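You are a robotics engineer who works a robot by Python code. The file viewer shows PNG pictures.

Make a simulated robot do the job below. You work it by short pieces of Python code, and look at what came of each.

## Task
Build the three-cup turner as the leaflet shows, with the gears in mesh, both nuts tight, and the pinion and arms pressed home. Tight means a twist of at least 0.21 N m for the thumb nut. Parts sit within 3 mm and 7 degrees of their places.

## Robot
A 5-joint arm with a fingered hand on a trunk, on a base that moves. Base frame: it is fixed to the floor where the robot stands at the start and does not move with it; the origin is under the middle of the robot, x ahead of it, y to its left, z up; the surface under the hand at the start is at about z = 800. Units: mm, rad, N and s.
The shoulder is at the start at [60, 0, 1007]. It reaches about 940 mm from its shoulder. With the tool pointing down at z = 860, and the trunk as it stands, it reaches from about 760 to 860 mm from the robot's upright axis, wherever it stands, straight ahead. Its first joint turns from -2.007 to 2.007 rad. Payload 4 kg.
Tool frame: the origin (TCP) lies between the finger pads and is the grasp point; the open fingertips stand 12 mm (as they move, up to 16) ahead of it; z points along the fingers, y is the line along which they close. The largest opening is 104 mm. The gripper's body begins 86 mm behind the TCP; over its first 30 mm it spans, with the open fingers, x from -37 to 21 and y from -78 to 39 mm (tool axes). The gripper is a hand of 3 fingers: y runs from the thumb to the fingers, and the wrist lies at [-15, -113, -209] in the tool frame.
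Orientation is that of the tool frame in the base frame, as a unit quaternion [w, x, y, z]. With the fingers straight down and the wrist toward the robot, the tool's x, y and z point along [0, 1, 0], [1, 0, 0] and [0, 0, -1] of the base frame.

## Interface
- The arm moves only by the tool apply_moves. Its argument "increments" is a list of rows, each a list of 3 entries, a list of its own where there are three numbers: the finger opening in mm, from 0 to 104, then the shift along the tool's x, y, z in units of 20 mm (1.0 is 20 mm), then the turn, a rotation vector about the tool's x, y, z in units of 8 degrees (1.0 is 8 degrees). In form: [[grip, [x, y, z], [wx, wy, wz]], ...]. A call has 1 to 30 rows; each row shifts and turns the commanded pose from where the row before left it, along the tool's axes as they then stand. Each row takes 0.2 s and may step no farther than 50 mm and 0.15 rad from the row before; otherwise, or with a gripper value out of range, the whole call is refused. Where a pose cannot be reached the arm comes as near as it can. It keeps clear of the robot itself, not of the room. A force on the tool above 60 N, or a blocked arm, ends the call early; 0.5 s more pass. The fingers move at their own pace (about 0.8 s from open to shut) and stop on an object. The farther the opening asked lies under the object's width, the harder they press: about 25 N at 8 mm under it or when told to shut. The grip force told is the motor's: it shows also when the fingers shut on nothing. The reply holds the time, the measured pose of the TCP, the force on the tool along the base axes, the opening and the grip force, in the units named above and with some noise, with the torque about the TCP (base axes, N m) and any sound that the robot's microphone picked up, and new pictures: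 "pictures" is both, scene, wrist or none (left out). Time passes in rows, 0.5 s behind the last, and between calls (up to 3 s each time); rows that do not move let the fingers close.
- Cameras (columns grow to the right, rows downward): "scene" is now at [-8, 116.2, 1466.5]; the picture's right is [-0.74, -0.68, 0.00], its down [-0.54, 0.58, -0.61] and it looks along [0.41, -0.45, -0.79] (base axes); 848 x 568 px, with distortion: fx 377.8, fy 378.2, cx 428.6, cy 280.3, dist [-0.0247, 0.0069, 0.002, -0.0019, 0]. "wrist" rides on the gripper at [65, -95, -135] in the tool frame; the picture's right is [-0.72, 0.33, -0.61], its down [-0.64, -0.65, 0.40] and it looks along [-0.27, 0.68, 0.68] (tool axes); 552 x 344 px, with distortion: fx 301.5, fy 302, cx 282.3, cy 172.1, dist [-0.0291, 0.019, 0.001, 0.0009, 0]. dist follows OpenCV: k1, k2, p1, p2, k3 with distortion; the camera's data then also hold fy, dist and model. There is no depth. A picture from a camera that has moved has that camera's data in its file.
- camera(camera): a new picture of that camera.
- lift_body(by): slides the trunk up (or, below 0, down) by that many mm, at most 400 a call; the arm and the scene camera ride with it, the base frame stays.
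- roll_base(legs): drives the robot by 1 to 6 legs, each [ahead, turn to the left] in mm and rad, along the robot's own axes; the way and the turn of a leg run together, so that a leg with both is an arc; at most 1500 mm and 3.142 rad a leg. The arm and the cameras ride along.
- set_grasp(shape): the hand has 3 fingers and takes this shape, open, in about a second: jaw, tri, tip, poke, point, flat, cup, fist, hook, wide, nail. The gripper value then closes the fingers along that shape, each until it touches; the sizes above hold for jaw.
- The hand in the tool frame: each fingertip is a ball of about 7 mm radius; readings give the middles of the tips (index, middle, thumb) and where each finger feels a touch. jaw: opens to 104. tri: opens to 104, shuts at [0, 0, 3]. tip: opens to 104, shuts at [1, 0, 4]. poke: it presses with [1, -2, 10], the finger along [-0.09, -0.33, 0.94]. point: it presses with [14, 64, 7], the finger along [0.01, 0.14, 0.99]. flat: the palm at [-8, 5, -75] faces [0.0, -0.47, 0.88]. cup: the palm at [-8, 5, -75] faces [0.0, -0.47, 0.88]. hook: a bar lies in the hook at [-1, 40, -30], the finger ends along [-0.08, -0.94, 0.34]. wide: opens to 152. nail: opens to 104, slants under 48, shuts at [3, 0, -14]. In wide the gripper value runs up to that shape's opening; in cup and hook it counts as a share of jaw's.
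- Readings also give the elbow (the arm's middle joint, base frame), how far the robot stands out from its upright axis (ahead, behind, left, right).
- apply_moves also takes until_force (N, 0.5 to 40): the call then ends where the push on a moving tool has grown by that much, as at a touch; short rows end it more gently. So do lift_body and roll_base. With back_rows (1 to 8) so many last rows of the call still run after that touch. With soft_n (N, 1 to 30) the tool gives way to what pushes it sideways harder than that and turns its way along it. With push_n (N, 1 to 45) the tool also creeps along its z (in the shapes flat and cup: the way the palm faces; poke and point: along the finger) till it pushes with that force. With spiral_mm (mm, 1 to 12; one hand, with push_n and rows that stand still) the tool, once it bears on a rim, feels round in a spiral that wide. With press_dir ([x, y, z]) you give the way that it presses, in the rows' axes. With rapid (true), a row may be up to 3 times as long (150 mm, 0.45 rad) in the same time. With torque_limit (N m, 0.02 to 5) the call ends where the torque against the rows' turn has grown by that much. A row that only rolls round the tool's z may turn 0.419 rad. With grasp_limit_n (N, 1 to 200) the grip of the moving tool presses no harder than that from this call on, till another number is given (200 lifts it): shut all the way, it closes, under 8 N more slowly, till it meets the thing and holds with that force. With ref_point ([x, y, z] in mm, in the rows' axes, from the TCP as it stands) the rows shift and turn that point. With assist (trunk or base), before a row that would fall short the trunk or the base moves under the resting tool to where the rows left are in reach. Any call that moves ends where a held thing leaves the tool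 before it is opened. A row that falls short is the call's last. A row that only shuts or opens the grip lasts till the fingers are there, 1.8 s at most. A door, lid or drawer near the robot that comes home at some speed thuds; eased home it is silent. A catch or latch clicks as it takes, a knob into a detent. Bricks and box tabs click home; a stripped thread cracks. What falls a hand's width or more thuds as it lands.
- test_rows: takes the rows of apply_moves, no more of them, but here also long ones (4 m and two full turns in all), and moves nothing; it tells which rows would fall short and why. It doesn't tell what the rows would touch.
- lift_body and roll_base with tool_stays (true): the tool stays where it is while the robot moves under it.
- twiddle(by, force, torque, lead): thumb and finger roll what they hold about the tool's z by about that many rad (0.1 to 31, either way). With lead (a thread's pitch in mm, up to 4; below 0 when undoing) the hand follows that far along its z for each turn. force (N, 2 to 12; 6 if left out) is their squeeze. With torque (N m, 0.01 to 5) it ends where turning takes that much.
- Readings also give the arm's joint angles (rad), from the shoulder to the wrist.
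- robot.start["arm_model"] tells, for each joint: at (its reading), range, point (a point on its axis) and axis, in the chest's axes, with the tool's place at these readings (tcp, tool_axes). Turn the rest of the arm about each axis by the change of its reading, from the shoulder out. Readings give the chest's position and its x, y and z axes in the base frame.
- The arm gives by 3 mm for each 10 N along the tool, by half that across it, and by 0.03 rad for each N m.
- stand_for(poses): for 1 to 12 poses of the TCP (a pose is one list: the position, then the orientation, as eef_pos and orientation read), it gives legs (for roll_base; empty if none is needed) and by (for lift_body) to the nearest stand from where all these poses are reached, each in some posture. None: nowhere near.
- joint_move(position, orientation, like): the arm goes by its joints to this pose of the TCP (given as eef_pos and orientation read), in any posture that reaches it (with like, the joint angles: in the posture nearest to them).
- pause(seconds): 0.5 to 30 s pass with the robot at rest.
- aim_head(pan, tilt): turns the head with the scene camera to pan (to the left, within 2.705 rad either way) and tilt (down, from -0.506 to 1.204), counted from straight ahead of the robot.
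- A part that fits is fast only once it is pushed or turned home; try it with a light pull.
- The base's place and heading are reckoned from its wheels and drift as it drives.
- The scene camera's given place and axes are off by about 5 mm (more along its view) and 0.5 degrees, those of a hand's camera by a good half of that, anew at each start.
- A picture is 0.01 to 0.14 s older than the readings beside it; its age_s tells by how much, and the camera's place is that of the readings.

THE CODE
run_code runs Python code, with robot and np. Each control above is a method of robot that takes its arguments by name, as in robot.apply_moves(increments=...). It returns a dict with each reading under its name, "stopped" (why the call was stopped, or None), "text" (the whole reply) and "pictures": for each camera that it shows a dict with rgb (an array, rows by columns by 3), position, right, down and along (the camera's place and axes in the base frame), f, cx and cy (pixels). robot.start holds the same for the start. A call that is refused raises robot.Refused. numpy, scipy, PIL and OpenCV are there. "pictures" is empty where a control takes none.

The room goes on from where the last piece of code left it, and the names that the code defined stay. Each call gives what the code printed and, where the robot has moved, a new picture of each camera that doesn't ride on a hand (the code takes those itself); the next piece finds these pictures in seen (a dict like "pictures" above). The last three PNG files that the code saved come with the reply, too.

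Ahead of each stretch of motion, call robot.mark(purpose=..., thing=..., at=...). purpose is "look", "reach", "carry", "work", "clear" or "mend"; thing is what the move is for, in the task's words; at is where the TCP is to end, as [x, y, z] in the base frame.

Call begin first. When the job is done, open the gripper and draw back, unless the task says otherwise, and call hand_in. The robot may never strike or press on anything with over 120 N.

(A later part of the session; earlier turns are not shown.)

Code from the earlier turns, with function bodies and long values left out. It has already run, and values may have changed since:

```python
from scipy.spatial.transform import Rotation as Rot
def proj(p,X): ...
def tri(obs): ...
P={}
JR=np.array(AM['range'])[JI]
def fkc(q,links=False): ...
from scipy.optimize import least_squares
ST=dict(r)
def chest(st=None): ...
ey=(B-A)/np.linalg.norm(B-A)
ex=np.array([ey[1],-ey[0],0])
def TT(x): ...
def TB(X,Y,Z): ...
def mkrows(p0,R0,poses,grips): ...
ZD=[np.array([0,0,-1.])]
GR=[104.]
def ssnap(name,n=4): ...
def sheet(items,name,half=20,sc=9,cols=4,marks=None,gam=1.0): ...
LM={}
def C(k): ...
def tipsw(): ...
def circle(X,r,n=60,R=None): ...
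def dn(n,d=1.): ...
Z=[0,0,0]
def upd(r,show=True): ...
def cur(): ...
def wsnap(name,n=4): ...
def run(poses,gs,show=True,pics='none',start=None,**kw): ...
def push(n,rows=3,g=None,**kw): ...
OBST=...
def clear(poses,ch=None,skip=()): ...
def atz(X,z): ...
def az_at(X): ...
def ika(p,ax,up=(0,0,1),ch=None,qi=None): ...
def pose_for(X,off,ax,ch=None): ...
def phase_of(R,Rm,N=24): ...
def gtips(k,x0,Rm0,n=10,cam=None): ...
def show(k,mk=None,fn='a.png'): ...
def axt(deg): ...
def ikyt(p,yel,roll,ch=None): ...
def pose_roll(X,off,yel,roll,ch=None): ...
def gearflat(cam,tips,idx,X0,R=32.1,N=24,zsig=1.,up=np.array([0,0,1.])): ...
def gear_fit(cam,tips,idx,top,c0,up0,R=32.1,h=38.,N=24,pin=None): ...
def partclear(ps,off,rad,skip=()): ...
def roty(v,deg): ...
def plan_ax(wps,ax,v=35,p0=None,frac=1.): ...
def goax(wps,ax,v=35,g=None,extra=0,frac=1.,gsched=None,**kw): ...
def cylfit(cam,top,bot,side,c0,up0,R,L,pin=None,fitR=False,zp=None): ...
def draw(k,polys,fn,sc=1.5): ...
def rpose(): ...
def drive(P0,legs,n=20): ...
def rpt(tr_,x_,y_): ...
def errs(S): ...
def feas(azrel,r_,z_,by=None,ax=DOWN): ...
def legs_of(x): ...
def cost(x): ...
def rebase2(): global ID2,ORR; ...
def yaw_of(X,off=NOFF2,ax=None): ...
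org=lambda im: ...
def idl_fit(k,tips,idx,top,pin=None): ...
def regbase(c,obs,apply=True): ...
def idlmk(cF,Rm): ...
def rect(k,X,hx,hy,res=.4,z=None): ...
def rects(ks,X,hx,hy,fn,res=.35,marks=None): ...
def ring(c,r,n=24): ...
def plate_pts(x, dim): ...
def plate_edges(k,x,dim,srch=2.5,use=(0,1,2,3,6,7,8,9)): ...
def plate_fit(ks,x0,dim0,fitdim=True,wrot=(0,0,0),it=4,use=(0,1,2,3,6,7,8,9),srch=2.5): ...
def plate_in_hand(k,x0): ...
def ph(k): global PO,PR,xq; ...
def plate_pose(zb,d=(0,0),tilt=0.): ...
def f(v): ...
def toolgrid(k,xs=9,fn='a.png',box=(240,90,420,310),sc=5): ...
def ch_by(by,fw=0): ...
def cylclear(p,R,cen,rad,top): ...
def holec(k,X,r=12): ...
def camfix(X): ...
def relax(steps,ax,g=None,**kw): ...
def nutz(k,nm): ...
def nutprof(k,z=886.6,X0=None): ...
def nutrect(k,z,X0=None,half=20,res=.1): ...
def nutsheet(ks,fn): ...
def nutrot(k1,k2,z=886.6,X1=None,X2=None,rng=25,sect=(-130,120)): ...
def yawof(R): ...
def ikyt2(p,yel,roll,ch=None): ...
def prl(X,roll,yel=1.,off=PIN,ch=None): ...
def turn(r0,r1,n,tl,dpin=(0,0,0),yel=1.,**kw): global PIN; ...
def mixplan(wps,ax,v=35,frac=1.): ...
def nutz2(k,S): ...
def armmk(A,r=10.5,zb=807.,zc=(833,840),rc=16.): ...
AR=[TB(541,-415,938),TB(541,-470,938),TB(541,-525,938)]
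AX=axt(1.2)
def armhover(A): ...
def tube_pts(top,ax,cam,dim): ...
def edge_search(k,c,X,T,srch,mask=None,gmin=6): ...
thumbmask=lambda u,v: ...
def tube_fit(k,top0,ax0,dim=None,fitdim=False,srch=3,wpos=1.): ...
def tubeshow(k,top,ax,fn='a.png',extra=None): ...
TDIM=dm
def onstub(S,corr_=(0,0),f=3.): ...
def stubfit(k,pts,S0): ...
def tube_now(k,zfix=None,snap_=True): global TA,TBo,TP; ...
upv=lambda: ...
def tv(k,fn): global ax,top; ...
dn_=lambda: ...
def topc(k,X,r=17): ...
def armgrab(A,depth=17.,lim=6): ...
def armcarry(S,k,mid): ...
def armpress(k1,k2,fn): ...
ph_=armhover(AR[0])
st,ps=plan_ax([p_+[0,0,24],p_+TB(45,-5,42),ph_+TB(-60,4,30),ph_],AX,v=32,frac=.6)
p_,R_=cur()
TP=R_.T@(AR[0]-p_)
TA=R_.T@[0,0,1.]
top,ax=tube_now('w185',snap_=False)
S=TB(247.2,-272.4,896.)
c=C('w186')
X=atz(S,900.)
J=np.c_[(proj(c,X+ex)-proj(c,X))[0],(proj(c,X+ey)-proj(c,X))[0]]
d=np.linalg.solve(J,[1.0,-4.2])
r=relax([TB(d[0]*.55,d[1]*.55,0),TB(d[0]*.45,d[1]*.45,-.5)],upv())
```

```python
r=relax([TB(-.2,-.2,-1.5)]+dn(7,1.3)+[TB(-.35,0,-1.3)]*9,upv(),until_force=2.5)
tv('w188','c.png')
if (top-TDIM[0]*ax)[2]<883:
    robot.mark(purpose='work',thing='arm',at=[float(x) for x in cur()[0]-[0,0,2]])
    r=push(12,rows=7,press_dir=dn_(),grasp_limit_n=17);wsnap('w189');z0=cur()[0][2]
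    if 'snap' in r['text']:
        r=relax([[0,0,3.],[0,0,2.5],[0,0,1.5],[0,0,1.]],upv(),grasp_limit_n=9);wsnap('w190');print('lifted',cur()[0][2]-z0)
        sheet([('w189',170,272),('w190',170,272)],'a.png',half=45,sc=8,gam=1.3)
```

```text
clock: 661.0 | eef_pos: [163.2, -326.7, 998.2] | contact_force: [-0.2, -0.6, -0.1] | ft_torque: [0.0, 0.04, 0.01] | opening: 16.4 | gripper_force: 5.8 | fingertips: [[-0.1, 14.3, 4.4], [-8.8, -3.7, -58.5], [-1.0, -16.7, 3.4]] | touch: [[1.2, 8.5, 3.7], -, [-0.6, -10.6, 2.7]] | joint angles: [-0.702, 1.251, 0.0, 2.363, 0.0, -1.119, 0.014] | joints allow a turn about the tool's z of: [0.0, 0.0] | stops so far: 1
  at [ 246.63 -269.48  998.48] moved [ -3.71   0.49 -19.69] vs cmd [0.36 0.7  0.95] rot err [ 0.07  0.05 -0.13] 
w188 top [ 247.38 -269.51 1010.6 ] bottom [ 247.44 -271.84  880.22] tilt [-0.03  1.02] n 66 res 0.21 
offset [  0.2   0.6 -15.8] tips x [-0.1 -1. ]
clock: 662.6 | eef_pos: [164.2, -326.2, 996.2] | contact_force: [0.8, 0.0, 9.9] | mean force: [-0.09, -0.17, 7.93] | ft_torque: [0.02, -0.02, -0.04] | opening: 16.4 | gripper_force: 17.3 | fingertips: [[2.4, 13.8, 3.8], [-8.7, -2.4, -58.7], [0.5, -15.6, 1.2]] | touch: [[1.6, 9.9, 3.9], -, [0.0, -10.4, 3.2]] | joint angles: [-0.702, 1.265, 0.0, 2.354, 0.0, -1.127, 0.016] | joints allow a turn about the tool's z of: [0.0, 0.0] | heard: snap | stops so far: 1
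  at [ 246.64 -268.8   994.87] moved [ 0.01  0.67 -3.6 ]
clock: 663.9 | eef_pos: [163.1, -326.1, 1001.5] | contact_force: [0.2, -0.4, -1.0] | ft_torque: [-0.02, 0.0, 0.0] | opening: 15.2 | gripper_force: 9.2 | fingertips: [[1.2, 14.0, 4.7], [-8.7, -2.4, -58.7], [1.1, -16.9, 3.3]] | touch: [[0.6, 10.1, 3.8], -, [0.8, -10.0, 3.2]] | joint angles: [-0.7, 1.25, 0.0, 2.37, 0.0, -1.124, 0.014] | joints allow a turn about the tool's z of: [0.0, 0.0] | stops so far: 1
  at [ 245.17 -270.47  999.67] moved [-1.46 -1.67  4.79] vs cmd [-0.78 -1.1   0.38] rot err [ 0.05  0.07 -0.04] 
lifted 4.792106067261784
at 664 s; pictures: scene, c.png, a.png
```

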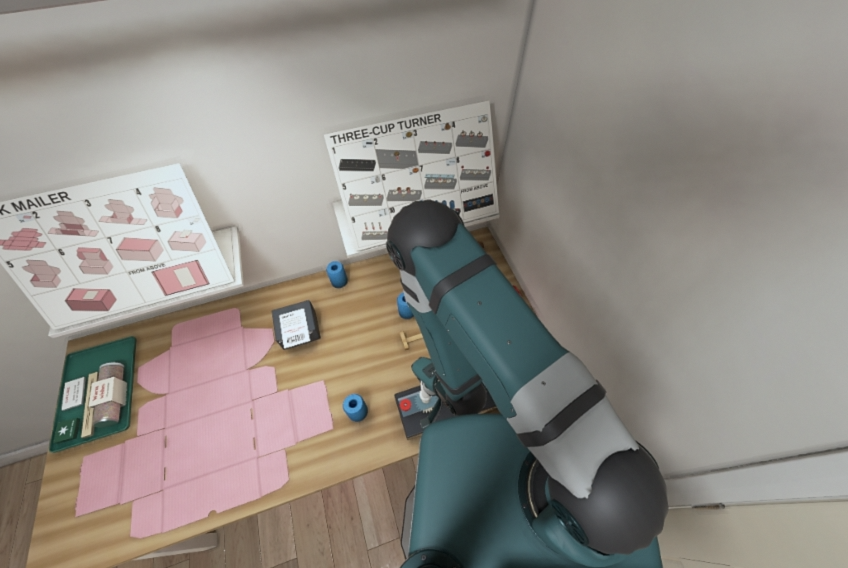

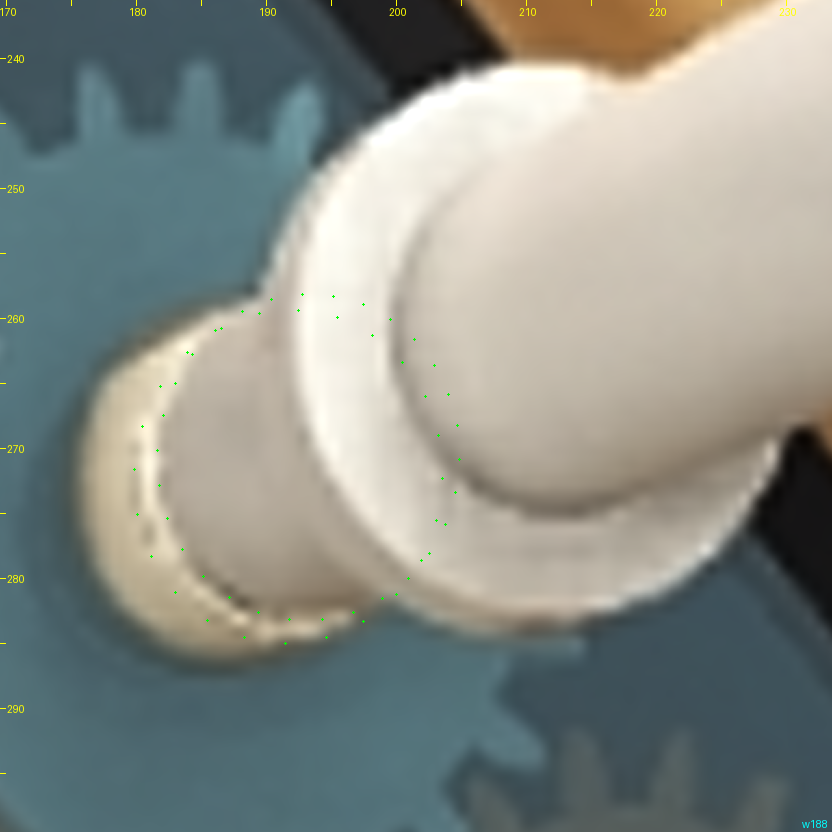

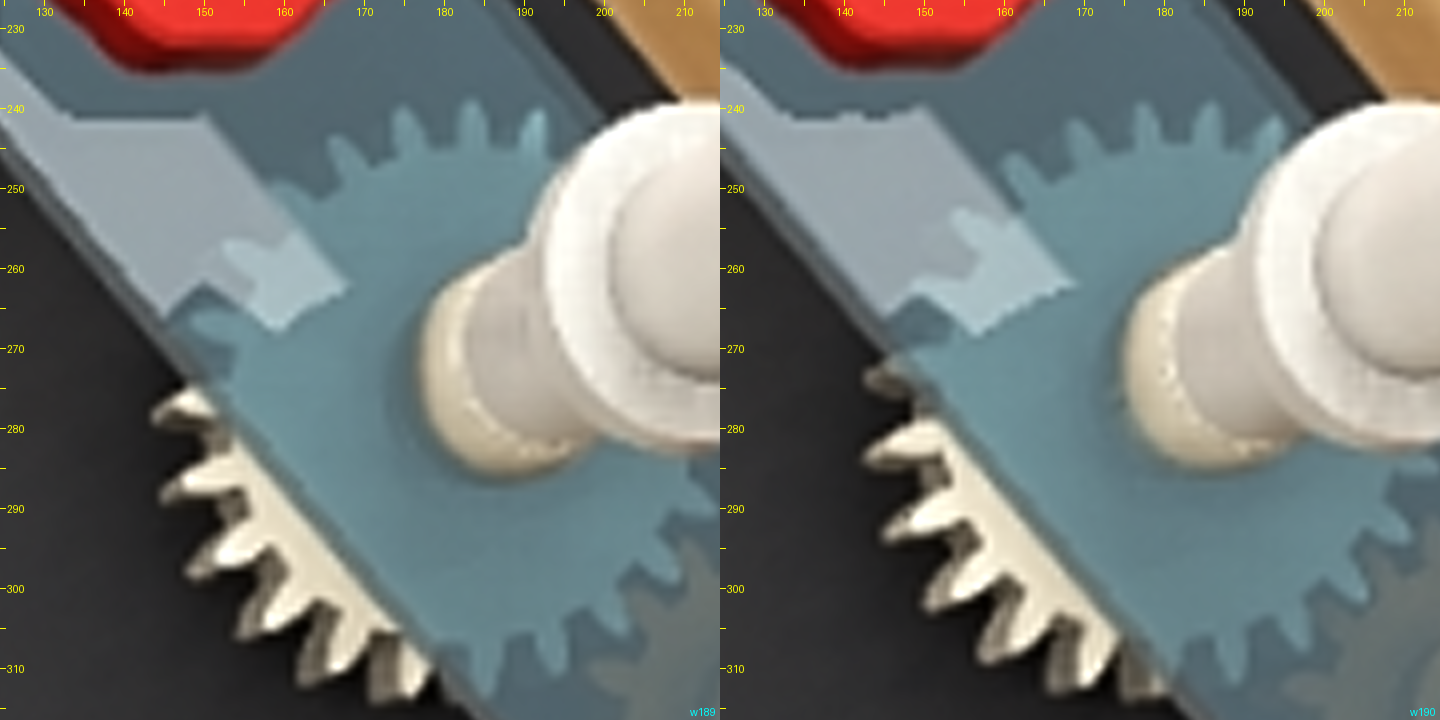

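```python
r=relax(dn(6,1.),upv(),until_force=2)
OBST['tL']=([237,-283,870],[258,-261,1011]);OBST['arms']=([522,-555,800],[560,-385,838])
HSR=[([9,36,4],7.5),([-9,36,4],7.5),([0,-37,3],7.5),([9,41,-13],8.5),([-9,41,-13],8.5),([9,44,-34],9.5),([-9,44,-34],9.5),([8,36,-55],10),([-9,36,-55],10),([0,-45,-16],10),([0,-46,-40],14),([0,-40,-65],20),([8,27,-80],13),([-15,27,-82],13),([-8,15,-100],26),([-8,-20,-100],30),([-8,-50,-110],30),([-12,-50,-140],36),([-15,-80,-170],36),([-15,-113,-209],38),([65,-95,-135],22),([30,-85,-150],14)]
HS=HSR
F2=LM['foam2'];GP=np.array([0,-.5,3.5])
for by in (130,200,270):
  for roll,yel in [(0,0),(0,8),(0,14),(0,20),(-.4,0),(-.7,0),(-1.,0),(.4,0),(.7,0),(1.,0),(1.2,0),(-.5,8),(.5,8)]:
    p,R,q,e=prl(atz(F2,862.),roll,yel,GP,ch_by(by))
    if e<1: print(by,roll,yel,'lean',np.degrees(np.arcsin(R[2,0])).round(),'yaw',yawof(R).round(),q.round(2),{k:v[:2] for k,v in clear([(p,R),(p+[0,0,8],R)],ch_by(by),skip=('foam2',)).items()})
```

```text
clock: 665.5 | eef_pos: [164.0, -325.5, 997.9] | contact_force: [-0.5, -0.6, 0.9] | ft_torque: [0.02, 0.0, -0.02] | opening: 15.2 | gripper_force: 9.4 | fingertips: [[1.2, 14.0, 4.7], [-8.7, -2.4, -58.7], [-0.5, -16.7, 2.6]] | touch: [[0.6, 9.7, 4.3], -, [-0.2, -10.7, 2.7]] | joint angles: [-0.702, 1.257, 0.0, 2.36, 0.0, -1.121, 0.014] | joints allow a turn about the tool's z of: [0.0, 0.0] | stops so far: 1 | stopped in row 5: the force on the tool changed by as much as was asked; the commanded pose now lies on the row's line, as far along as the tool got
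  at [ 246.02 -269.31  996.92] moved [ 0.84  1.16 -2.74] vs cmd [0.12 0.03 3.67] rot err [0.12 0.07 0.18] STOP
200 0.5 8 lean 21.0 yaw -8.0 [-0.69  1.71  0.21  0.36  0.5 ] {'shelfR': (9, 19), 'brR': (25, 14), 'wallB': (15, 5)}
at 665 s; pictures: scene
```

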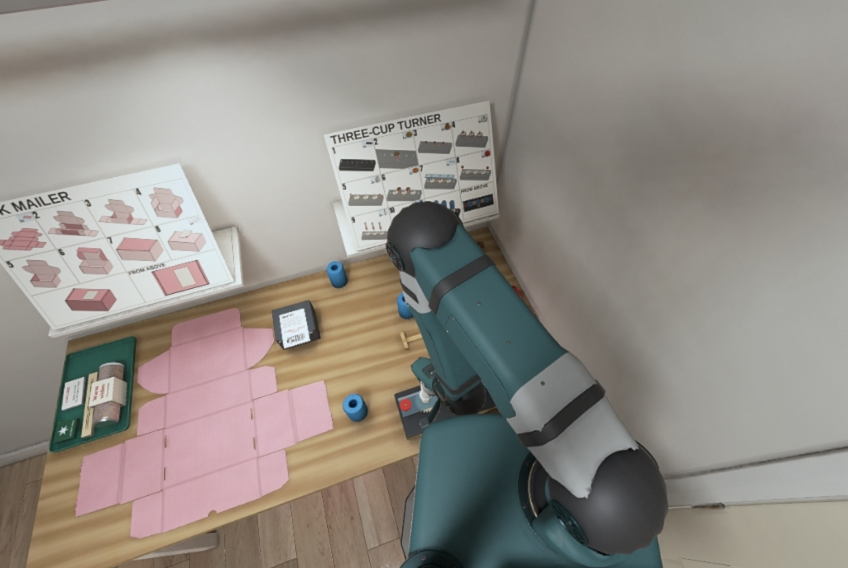

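```python
def ikyt2(p,yel,roll,ch=None):
    c,Rc=ch or chest();pc=Rc.T@(np.array(p,float)-c);best=None
    def f(q):
        a,R=fkc(np.r_[q,roll]);return np.r_[a-pc,300*(R[2,1]-np.sin(np.radians(yel)))]
    for qi in ([-np.arctan2(pc[1],pc[0]-60),1.2,1.2,0.],[-np.arctan2(pc[1],pc[0]-60),1.,2.3,-1.]):
        o=least_squares(f,qi,bounds=(JR[:4,0],JR[:4,1]))
        if best is None or o.cost<best.cost: best=o
        if o.cost<.01: break
    q=np.r_[best.x,roll];return q,Rc@fkc(q)[1],np.linalg.norm(best.fun)
for by in (130,200,270):
  for roll,yel in [(0,0),(0,8),(0,14),(0,20),(-.4,0),(-.7,0),(-1.,0),(.4,0),(.7,0),(.85,0),(1.,0),(1.2,0),(-.5,8),(.5,8),(.7,5)]:
    p,R,q,e=prl(atz(F2,862.),roll,yel,GP,ch_by(by))
    if e<1: print(by,roll,yel,'lean',np.degrees(np.arcsin(R[2,0])).round(),'yaw',yawof(R).round(),q.round(2),{k:v[:2] for k,v in clear([(p,R),(p+[0,0,8],R)],ch_by(by),skip=('foam2',)).items()})
    else: print(by,roll,yel,'e',round(e))
```

```text
130 0 0 e 27
130 0 8 e 5
130 0 14 lean 0.0 yaw 16.0 [-0.71  1.42  0.57  0.26  0.  ] {'shelfR': (6, 19), 'wallB': (17, 4)}
130 0 20 lean 0.0 yaw 16.0 [-0.71  1.35  0.76  0.03  0.  ] {'shelfR': (30, 19), 'wallB': (19, 1)}
130 -0.4 0 e 22
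130 -0.7 0 e 7
130 -1.0 0 lean -43.0 yaw 61.0 [-0.76  1.37  0.72  0.11 -1.  ] {'shelfR': (33, 19), 'wallB': (31, 1)}
130 0.4 0 e 15
130 0.7 0 lean 27.0 yaw -16.0 [-0.68  1.48  0.45  0.44  0.7 ] {'shelfR': (-3, 19), 'brR': (27, 14), 'wallB': (13, 5)}
130 0.85 0 lean 34.0 yaw -22.0 [-0.68  1.38  0.68  0.23  0.85] {'shelfR': (18, 19), 'wallB': (16, 3), 'brR': (35, 14)}
130 1.0 0 lean 43.0 yaw -28.0 [-0.68  1.34  0.84  0.01  1.  ] {'wallB': (20, 0)}
130 1.2 0 lean 57.0 yaw -34.0 [-0.68  1.34  0.97 -0.29  1.2 ] {'wallB': (22, 0)}
130 -0.5 8 lean -21.0 yaw 40.0 [-0.73  1.47  0.46  0.36 -0.5 ] {'shelfR': (1, 19), 'wallB': (22, 1)}
130 0.5 8 lean 21.0 yaw -8.0 [-0.69  1.41  0.61  0.27  0.5 ] {'shelfR': (9, 19), 'brR': (25, 14), 'wallB': (15, 5)}
130 0.7 5 lean 30.0 yaw -17.0 [-0.68  1.38  0.69  0.19  0.7 ] {'shelfR': (19, 19), 'brR': (29, 14), 'wallB': (16, 3)}
200 0 0 e 36
200 0 8 e 15
200 0 14 e 2
200 0 20 lean 0.0 yaw 16.0 [-0.71  1.55  0.57  0.03  0.  ] {'shelfR': (30, 19), 'wallB': (19, 1)}
200 -0.4 0 e 31
200 -0.7 0 e 16
200 -1.0 0 lean -43.0 yaw 61.0 [-0.76  1.57  0.51  0.11 -1.  ] {'shelfR': (33, 19), 'wallB': (31, 1)}
200 0.4 0 e 25
200 0.7 0 e 7
200 0.85 0 lean 34.0 yaw -22.0 [-0.68  1.61  0.44  0.24  0.85] {'shelfR': (18, 19), 'wallB': (16, 3), 'brR': (35, 14)}
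200 1.0 0 lean 43.0 yaw -28.0 [-0.68  1.54  0.65  0.01  1.  ] {'wallB': (20, 0)}
200 1.2 0 lean 57.0 yaw -34.0 [-0.68  1.54  0.77 -0.3   1.2 ] {'wallB': (22, 0)}
200 -0.5 8 e 7
200 0.5 8 lean 21.0 yaw -8.0 [-0.69  1.71  0.21  0.36  0.5 ] {'shelfR': (9, 19), 'brR': (25, 14), 'wallB': (15, 5)}
200 0.7 5 lean 30.0 yaw -17.0 [-0.68  1.6   0.46  0.21  0.7 ] {'shelfR': (19, 19), 'brR': (29, 14), 'wallB': (16, 3)}
270 0 0 e 50
270 0 8 e 32
270 0 14 e 20
270 0 20 e 11
270 -0.4 0 e 46
270 -0.7 0 e 32
270 -1.0 0 e 13
270 0.4 0 e 40
270 0.7 0 e 25
270 0.85 0 e 16
270 1.0 0 e 7
270 1.2 0 e 1
270 -0.5 8 e 24
270 0.5 8 e 19
270 0.7 5 e 15
at 665 s; pictures: none, as the robot has not moved
```

```python
byT=190;dB=chest()[0][2]-1007-byT
pF,RF,qF,e=prl(atz(F2,864.),1.0,0,GP,ch_by(byT));FAX=RF.T@[0,0,1.];print(TT(pF),qF,FAX)
p_mid=TB(540,-190,935+dB)
robot.mark(purpose='clear',thing='arm',at=[float(x) for x in cur()[0]+TB(30,5,60)])
p_=cur()[0];st,ps=plan_ax([p_+[0,0,26],p_+TB(30,5,60)],AX,v=25)
r=run([st]+ps,34,start=st);ZD[0]=ps[-1][1][:,2];wsnap('w191')
robot.mark(purpose='reach',thing='foam',at=[float(x) for x in pF])
r=robot.set_grasp(shape='tri');upd(r);GR[0]=ST['opening']
st,ps=plan_ax([TB(400,-228,1150),p_mid],FAX,v=40);print(len(ps),clear(ps),robot.test_rows(increments=mkrows(*st,ps,74))['text'][:100])
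c0=ch_by(byT)
for d in (0,90,180,dB): print(d,clear([(p_mid-[0,0,d],ps[-1][1])],ch_by(byT+dB-d)))
show('w191',None,'a.png')
```

```text
[ 746.45 -126.53  866.55] [-0.68  1.5   0.69  0.    1.  ] [ 0.68 -0.   -0.73]
clock: 668.0 | eef_pos: [194.9, -328.9, 1055.6] | contact_force: [0.3, -0.3, 0.4] | ft_torque: [-0.03, -0.01, -0.02] | opening: 33.1 | gripper_force: 0.1 | fingertips: [[-0.8, 23.7, 4.2], [-9.0, -4.1, -47.2], [-0.3, -24.5, 3.2]] | joint angles: [-0.696, 1.031, 0.0, 2.435, 0.0, -0.986, -0.003] | joints allow a turn about the tool's z of: [0.0, 0.0] | stops so far: 1
  at [ 276.76 -263.93 1055.75] moved [30.75  5.38 58.83] vs cmd [ 0.75  0.38 -1.17] rot err [ 0.27 -0.09 -0.21] 
clock: 668.9 | eef_pos: [194.8, -328.9, 1055.4] | contact_force: [0.4, 0.6, -0.3] | ft_torque: [-0.02, -0.04, 0.0] | opening: 93.5 | gripper_force: 0.0 | fingertips: [[8.3, 57.4, 3.3], [-8.9, 52.3, 4.5], [-0.1, -57.8, 2.0]] | joint angles: [-0.696, 1.031, 0.0, 2.435, 0.0, -0.988, -0.003] | stops so far: 1
11 {'shelfR': (40, 0, [540.0, -190.0, 1207.0])} every row is in reach
fingertips at the last pose, as now bent (base frame): [[514.0, -365.0, 1210.0
0 {'shelfR': (40, 0, [540.0, -190.0, 1207.0])}
90 {'shelfR': (40, 0, [540.0, -190.0, 1117.0])}
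180 {}
271.9000000000001 {}
at 673 s; pictures: scene, a.png
```

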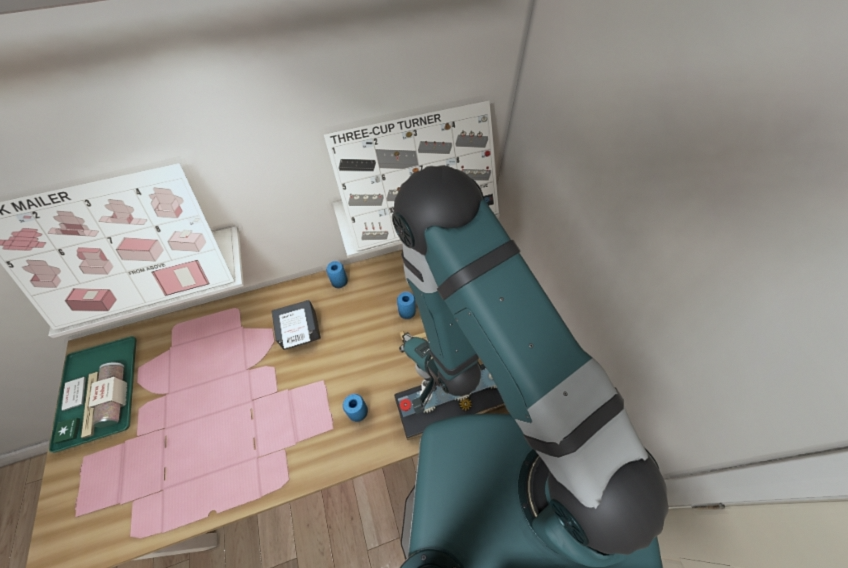

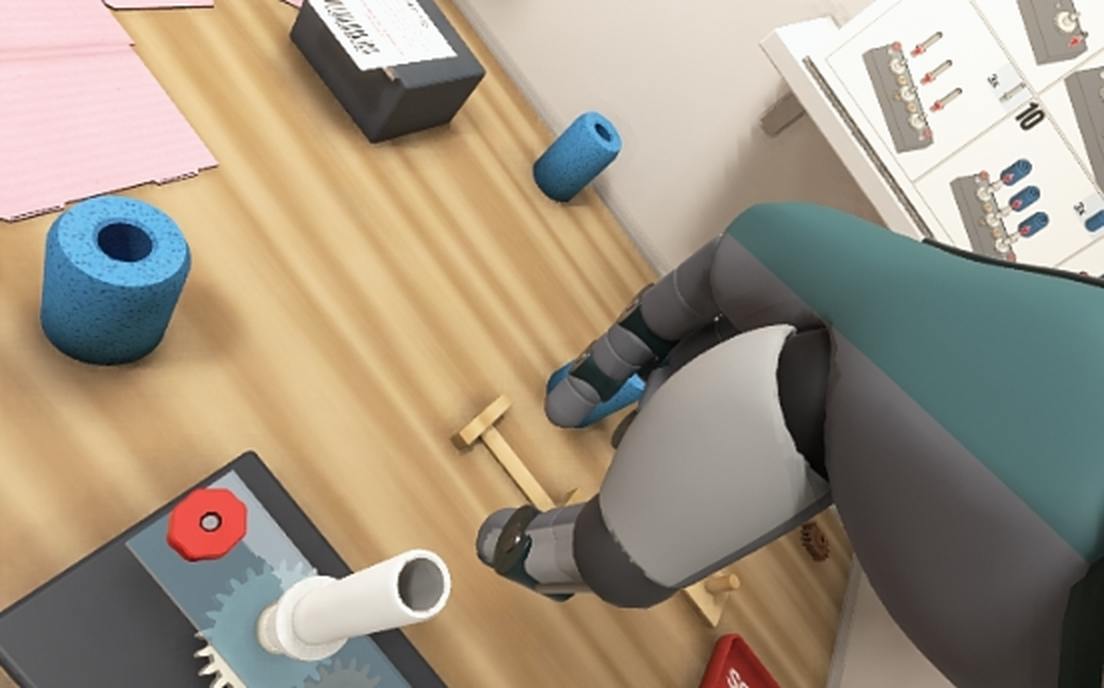

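```python
r=run(ps,74,start=st);ZD[0]=ps[-1][1][:,2]
r=robot.lift_body(by=-dB);upd(r);print(TT(cur()[0]),chest()[0][2]-1007)
wsnap('w192');ssnap('s26');show('w192',np.r_[circle(atz(F2,799.7),27,20),circle(atz(F2,886),27,20),tipsw()],'b.png')
pF,RF,qF,e=prl(atz(F2,864.),1.0,0,GP);FAX=RF.T@[0,0,1.]
ph_=pF-RF[:,2]*62
st,ps=plan_ax([ph_],FAX,v=28);print(TT(ph_),len(ps),clear(ps),robot.test_rows(increments=mkrows(*st,ps+[(pF,RF)],74))['text'][:100])
```

```text
clock: 677.0 | eef_pos: [471.1, -329.2, 1206.0] | contact_force: [0.2, 0.2, 0.7] | ft_torque: [-0.02, -0.02, -0.01] | opening: 72.3 | gripper_force: 0.0 | fingertips: [[8.3, 44.2, 3.3], [-8.6, 43.6, 3.3], [-0.3, -45.2, 2.8]] | joint angles: [-0.665, 0.843, 0.0, 1.939, 0.0, -0.586, 0.998] | joints allow a turn about the tool's z of: [0.0, 0.0] | stops so far: 1
  at [ 543.05 -188.6  1205.25] moved [266.16  75.3  149.46] vs cmd [ 3.05  1.4  -1.65] rot err [ 0.15 -0.2  -0.07] 
clock: 680.9 | eef_pos: [471.3, -329.8, 935.5] | contact_force: [0.4, 0.5, 0.4] | ft_torque: [0.0, 0.02, -0.02] | opening: 72.3 | gripper_force: 0.1 | fingertips: [[8.3, 44.2, 3.3], [-8.6, 43.6, 3.3], [-0.3, -45.2, 2.8]] | joint angles: [-0.663, 0.848, 0.0, 1.936, 0.0, -0.59, 0.997] | stops so far: 1
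[ 543.42 -189.24  934.29] 191.9000000000001
[ 726.6  -163.99  911.79] 9 {'shelfR': (15, 20, [727.0, -164.0, 912.0]), 'foam2': (26, 2, [727.0, -164.0, 912.0]), 'brR': (30, 12, [727.0, -164.0, 912.0]), 'wallB': (40, 0, [727.0, -164.0, 912.0])} every row is in reach
fingertips at the last pose, as now bent (base frame): [[721.0, -350.0, 869.0]
at 681 s; pictures: scene, b.png
```

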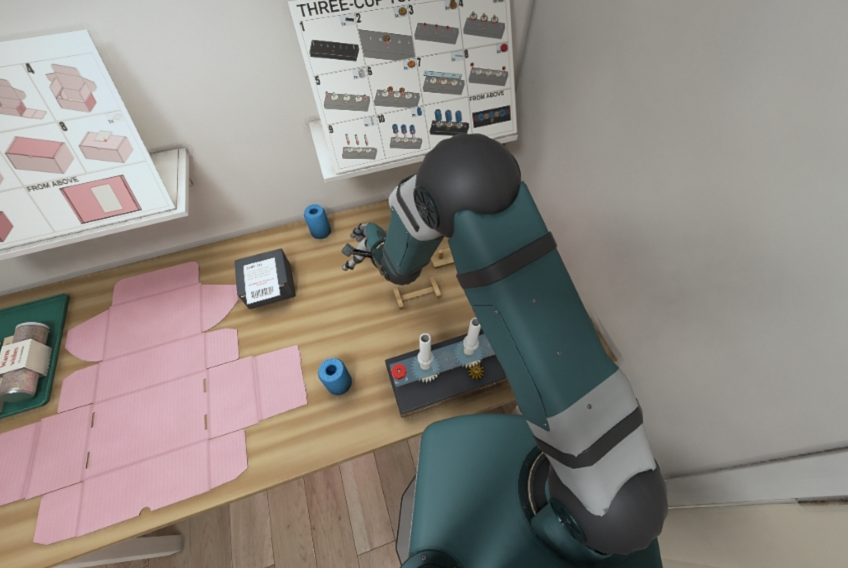

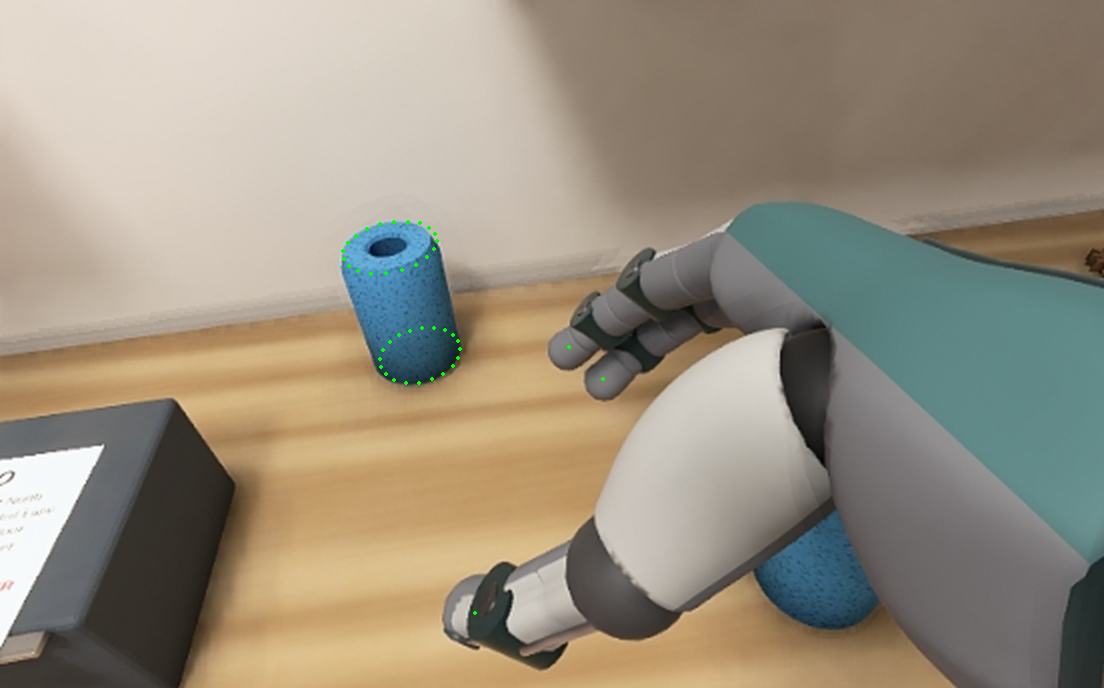

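```python
hz=atz(RF[:,2],0);hz/=np.linalg.norm(hz)
ph_=pF-hz*50+[0,0,10]
st,ps=plan_ax([TB(640,-188,897),ph_],FAX,v=28);print(TT(ph_),len(ps),clear(ps),[cylclear(p,R,F2,28.5,888) for p,R in ps[-3:]])
t=robot.test_rows(increments=mkrows(*st,ps+[(pF,RF)],74))['text'];print(t[:60])
cl=clear(ps)
if t.startswith('every') and min([v[0] for v in cl.values()]+[99])>8:
    r=run(ps,74,start=st);ZD[0]=ps[-1][1][:,2]
    wsnap('w193');c=C('w193');u,v=proj(c,atz(F2,850))[0]
    sheet([('w193',u,v,proj(c,np.r_[circle(atz(F2,799.7),27,24),circle(atz(F2,886),11.3,16),circle(atz(F2,886),26,24),tipsw()]))],'a.png',half=85,sc=6)
```

```text
[ 723.04 -170.71  876.55] 9 {'foam2': (21, 2, [723.0, -171.0, 877.0])} [(np.float64(26.2), 0), (np.float64(22.7), 0), (np.float64(22.0), 0)]
every row is in reach
fingertips at the last pose, as now be
clock: 683.0 | eef_pos: [649.7, -360.2, 877.4] | contact_force: [-0.1, -0.7, 0.4] | ft_torque: [0.01, -0.01, 0.01] | opening: 72.3 | gripper_force: 0.1 | fingertips: [[8.3, 44.2, 3.3], [-8.6, 43.6, 3.3], [-0.3, -45.2, 2.8]] | joint angles: [-0.635, 1.335, 0.0, 1.009, 0.0, -0.147, 0.998] | joints allow a turn about the tool's z of: [0.0, 0.0] | stops so far: 1
  at [ 723.95 -169.49  877.72] moved [180.53  19.75 -56.56] vs cmd [0.91 1.22 1.17] rot err [ 0.19 -0.27  0.  ]
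at 683 s; pictures: scene, a.png
```

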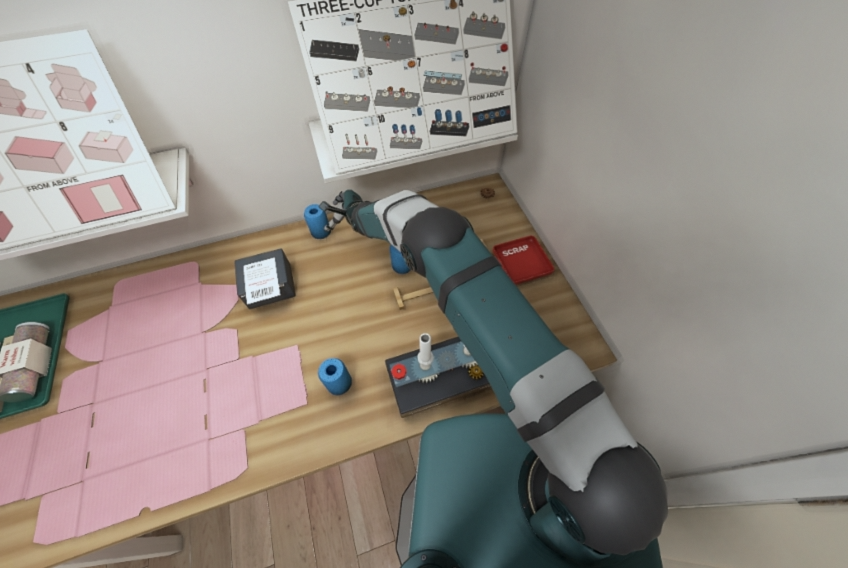

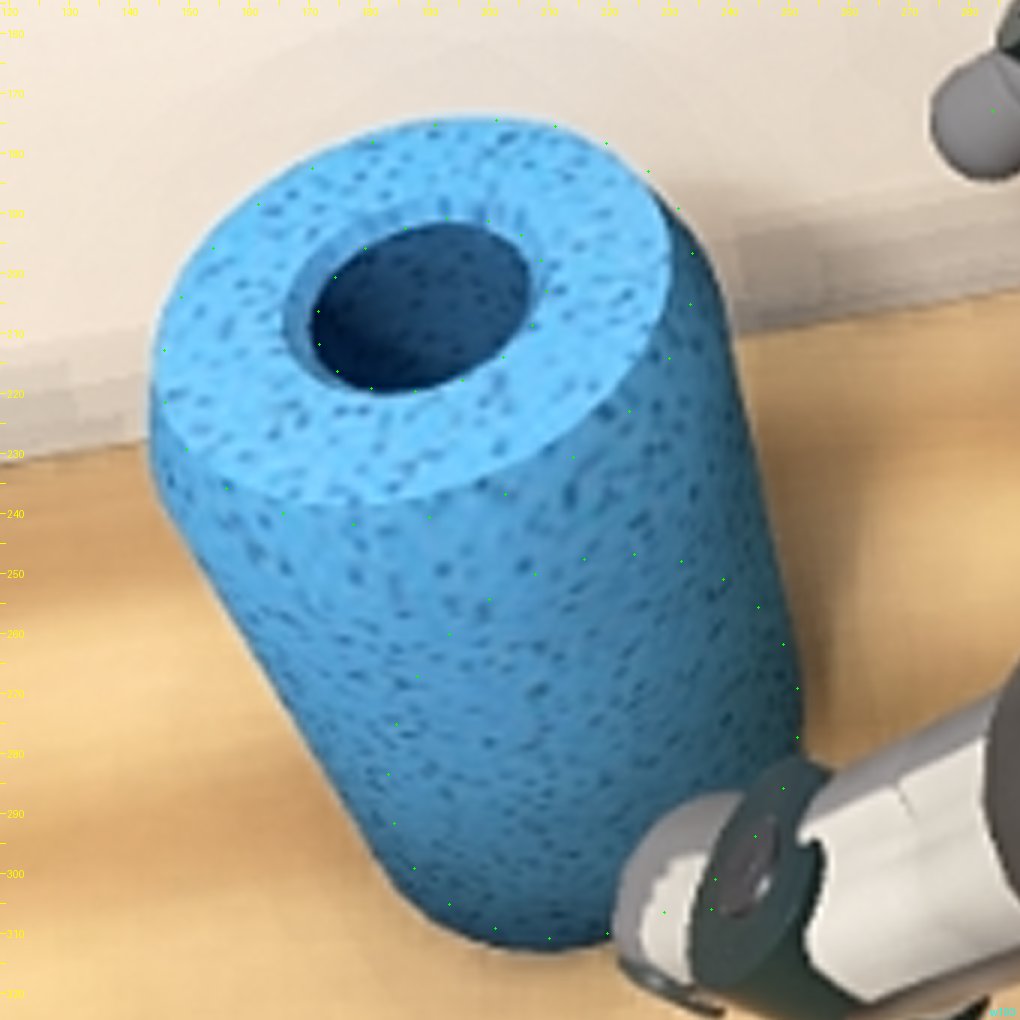

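```python
FDIM=np.array([87.,28.,25.,11.,3.,8.])  # height, radius, top-face radius, bore radius, bore chamfer depth, end chamfer height
def foam_pts(top,ax,cam,dim):
    L,r,rt,ri,di,hc=dim;ax=ax/np.linalg.norm(ax);o=np.array(cam['position']);d=o-top;d-=ax*(d@ax);D=np.linalg.norm(d);e1=d/D;e2=np.cross(ax,e1)
    X=[];T=[];K=[]
    def arc(h,rr,a0,a1,n,k):
        for a in np.radians(np.linspace(a0,a1,n)): X.append(top-ax*(L-h)+rr*(np.cos(a)*e1+np.sin(a)*e2));T.append(-np.sin(a)*e1+np.cos(a)*e2);K.append(k)
    arc(L,rt,0,350,36,0);arc(L-di,ri,80,280,14,1);arc(hc,r,-60,60,17,2)
    a=np.arccos(r/D)
    for s in(1,-1):
        for h in np.linspace(12,L-12,14): X.append(top-ax*(L-h)+r*(np.cos(a)*e1+s*np.sin(a)*e2));T.append(ax);K.append(4)
    return np.array(X),np.array(T),np.array(K)
def foam_fit(k,top0,ax0,fitdim=False,srch=4,wpos=.3,wtilt=0.,mask=None):
    c=C(k);dim=FDIM.copy();x=np.zeros(5);d0=dim.copy();los=top0-c['position'];los/=np.linalg.norm(los)
    m=lambda v:(top0+v[:3],Rot.from_rotvec([v[3]/100,v[4]/100,0]).apply(ax0));im=P[k]['f32'].astype(float);blue=(im[...,2]>1.25*im[...,0]+5)
    for it in range(6):
        X,T,K=foam_pts(*m(x),c,dim);ob=edge_search(k,c,X,T,srch if it<3 else 1.8,mask,gmin=14)
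        def okb(o):
            a,b=o[1]+2.5*o[2],o[1]-2.5*o[2];g=lambda q:blue[int(np.clip(round(q[1]),0,343)),int(np.clip(round(q[0]),0,551))];return g(a) or g(b)
        ob=[o for o in ob if okb(o)];ii=[o[0] for o in ob];U=np.array([o[1] for o in ob]);N=np.array([o[2] for o in ob])
        def f(v): return np.r_[((proj(c,foam_pts(*m(v),c,v[5:])[0][ii])-U)*N).sum(1)/.3,(v[:3]@los)*wpos*3,v[3:5]*wtilt,(v[5:]-d0)*(np.array([1,.3,.3,.3,.5,.5]) if fitdim else 1e3)]
        o=least_squares(f,np.r_[x,dim],loss='cauchy');x,dim=o.x[:5],o.x[5:]
    top,ax=m(x);print(k,'top',TT(top).round(2),'bottom',TT(top-ax*dim[0]).round(2),'tilt',np.degrees(TT(ax)[:2]).round(2),'n',len(ii),'res',(np.median(abs(o.fun[:len(ii)]))*.3).round(2),dim.round(2) if fitdim else '')
    return top,ax,dim
def foamshow(k,top,ax,fn,extra=None,half=90,sc=6,dv=0):
    c=C(k);X=foam_pts(top,ax,c,FDIM)[0];u,v=proj(c,top-ax*(40+dv))[0];sheet([(k,u,v,proj(c,X if extra is None else np.r_[X,extra]))],fn,half=half,sc=sc)
X,e=tri([(C('w193'),187.4,203.6),(C('w192'),193.5,123.3),(C('w133'),338.3,96.3)]);print(TT(X),e)
top,ax,dm=foam_fit('w193',X,np.array([0,0,1.]),fitdim=True,wpos=3,wtilt=30);FDIM=dm;foamshow('w193',top,ax,'b.png')
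```

```text
[ 749.65 -122.02  884.57] [array([0.33, 0.29]), array([-0.07, -0.41]), array([-0.3 ,  0.03])]
w193 top [ 749.99 -122.14  884.87] bottom [ 749.99 -122.14  797.76] tilt [ 0. -0.] n 86 res 0.08 [87.11 29.7  25.62 11.11  1.81 -1.17]
at 683 s; pictures: b.png
```

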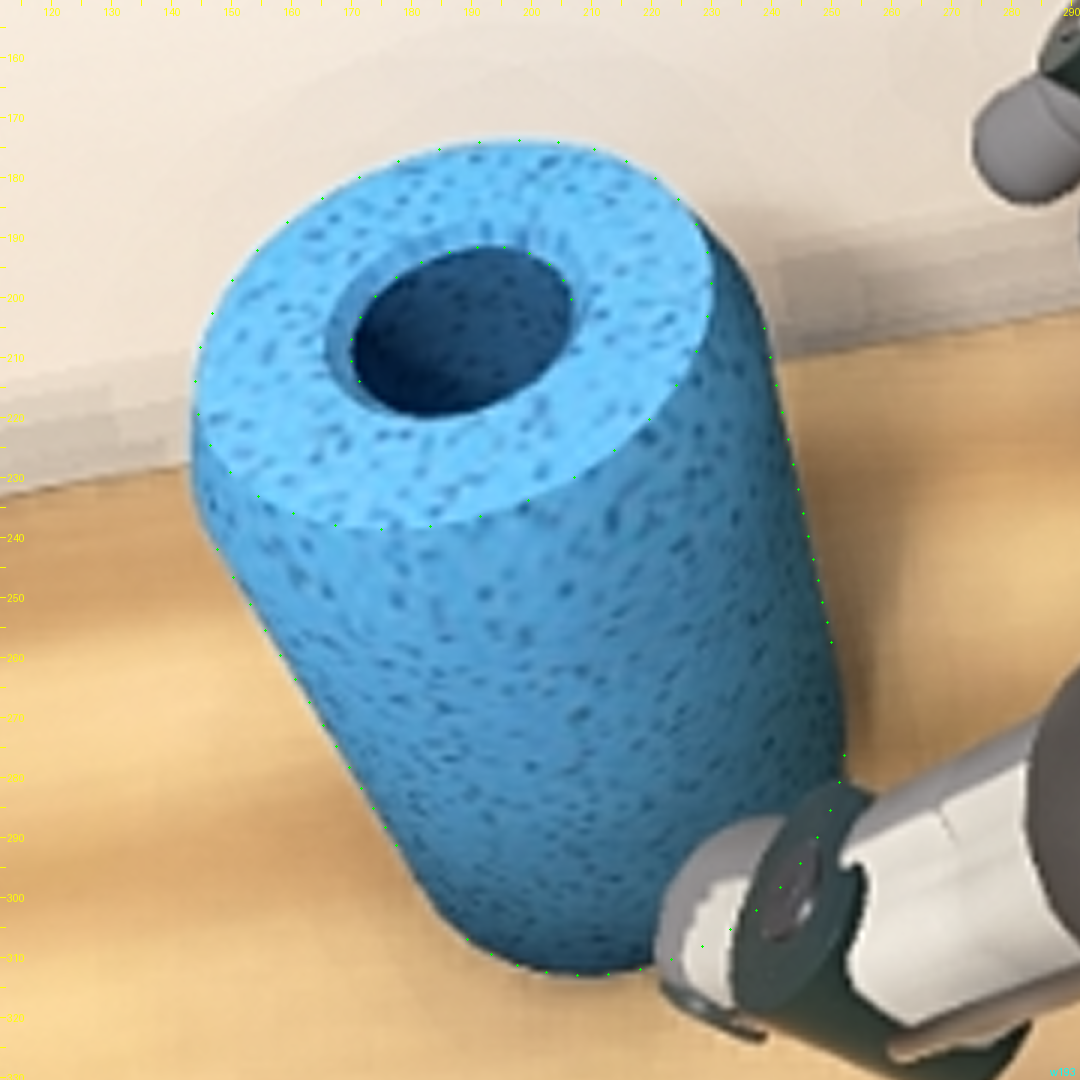

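```python
c=C('w193');o_=np.array(c['position']);sc_=(o_[2]-799.7)/(o_[2]-(top[2]-dm[0]+dm[5]));top=o_+(top-o_)*sc_;FDIM=dm*sc_;FDIM[0]-=FDIM[5];FDIM[5]=0.;print(sc_,TT(top),FDIM)
F2=top.copy();Xt=camfix(top)
pF,RF=pose_for(Xt-[0,0,23],GP,FAX);print(TT(pF))
st,ps=plan_ax([pF],FAX,v=9);print(len(ps),clear(ps,skip=('foam2',)))
r=run(ps,74,start=st,until_force=3)
if not r['stopped']:
    r=robot.apply_moves(increments=[[63,Z,Z],[46,Z,Z],[46,Z,Z]],grasp_limit_n=8);upd(r);GR[0]=46
wsnap('w194');top,ax,_=foam_fit('w194',F2,np.array([0,0,1.]),wpos=1);foamshow('w194',top,ax,'a.png',tipsw())
```

```text
0.9860999403186473 [ 748.19 -122.67  886.75] [87.05 29.29 25.26 10.96  1.78  0.  ]
[ 745.81 -125.52  868.07]
8 {'wallB': (20, 0, [746.0, -126.0, 868.0])}
clock: 685.8 | eef_pos: [683.1, -322.4, 868.2] | contact_force: [-0.2, 0.0, 0.0] | ft_torque: [0.01, 0.01, 0.02] | opening: 72.3 | gripper_force: 0.1 | fingertips: [[8.3, 44.2, 3.3], [-8.6, 43.6, 3.3], [-0.3, -45.2, 2.8]] | joint angles: [-0.682, 1.497, 0.0, 0.698, 0.0, -0.002, 1.002] | joints allow a turn about the tool's z of: [0.0, 0.0] | stops so far: 1
  at [ 745.37 -125.11  867.89] moved [21.41 44.38 -9.83] vs cmd [-0.45  0.41 -0.18] rot err [0.02 0.03 0.05] 
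clock: 687.3 | eef_pos: [683.3, -322.5, 868.2] | contact_force: [0.8, 0.2, 0.8] | mean force: [0.09, 0.01, -0.09] | ft_torque: [-0.03, 0.0, 0.0] | opening: 52.0 | gripper_force: 8.1 | fingertips: [[8.5, 32.8, 4.4], [-9.1, 33.5, 4.6], [-0.2, -34.8, 3.5]] | touch: [[7.5, 27.3, 2.7], [-7.6, 28.2, 4.6], [0.1, -30.2, 2.7]] | joint angles: [-0.682, 1.499, 0.0, 0.696, 0.0, -0.002, 1.002] | joints allow a turn about the tool's z of: [0.0, 0.0] | stops so far: 1
w194 top [ 748.49 -124.62  887.42] bottom [ 748.98 -123.11  800.39] tilt [-0.32 -0.99] n 72 res 0.1
at 687 s; pictures: scene, a.png
```

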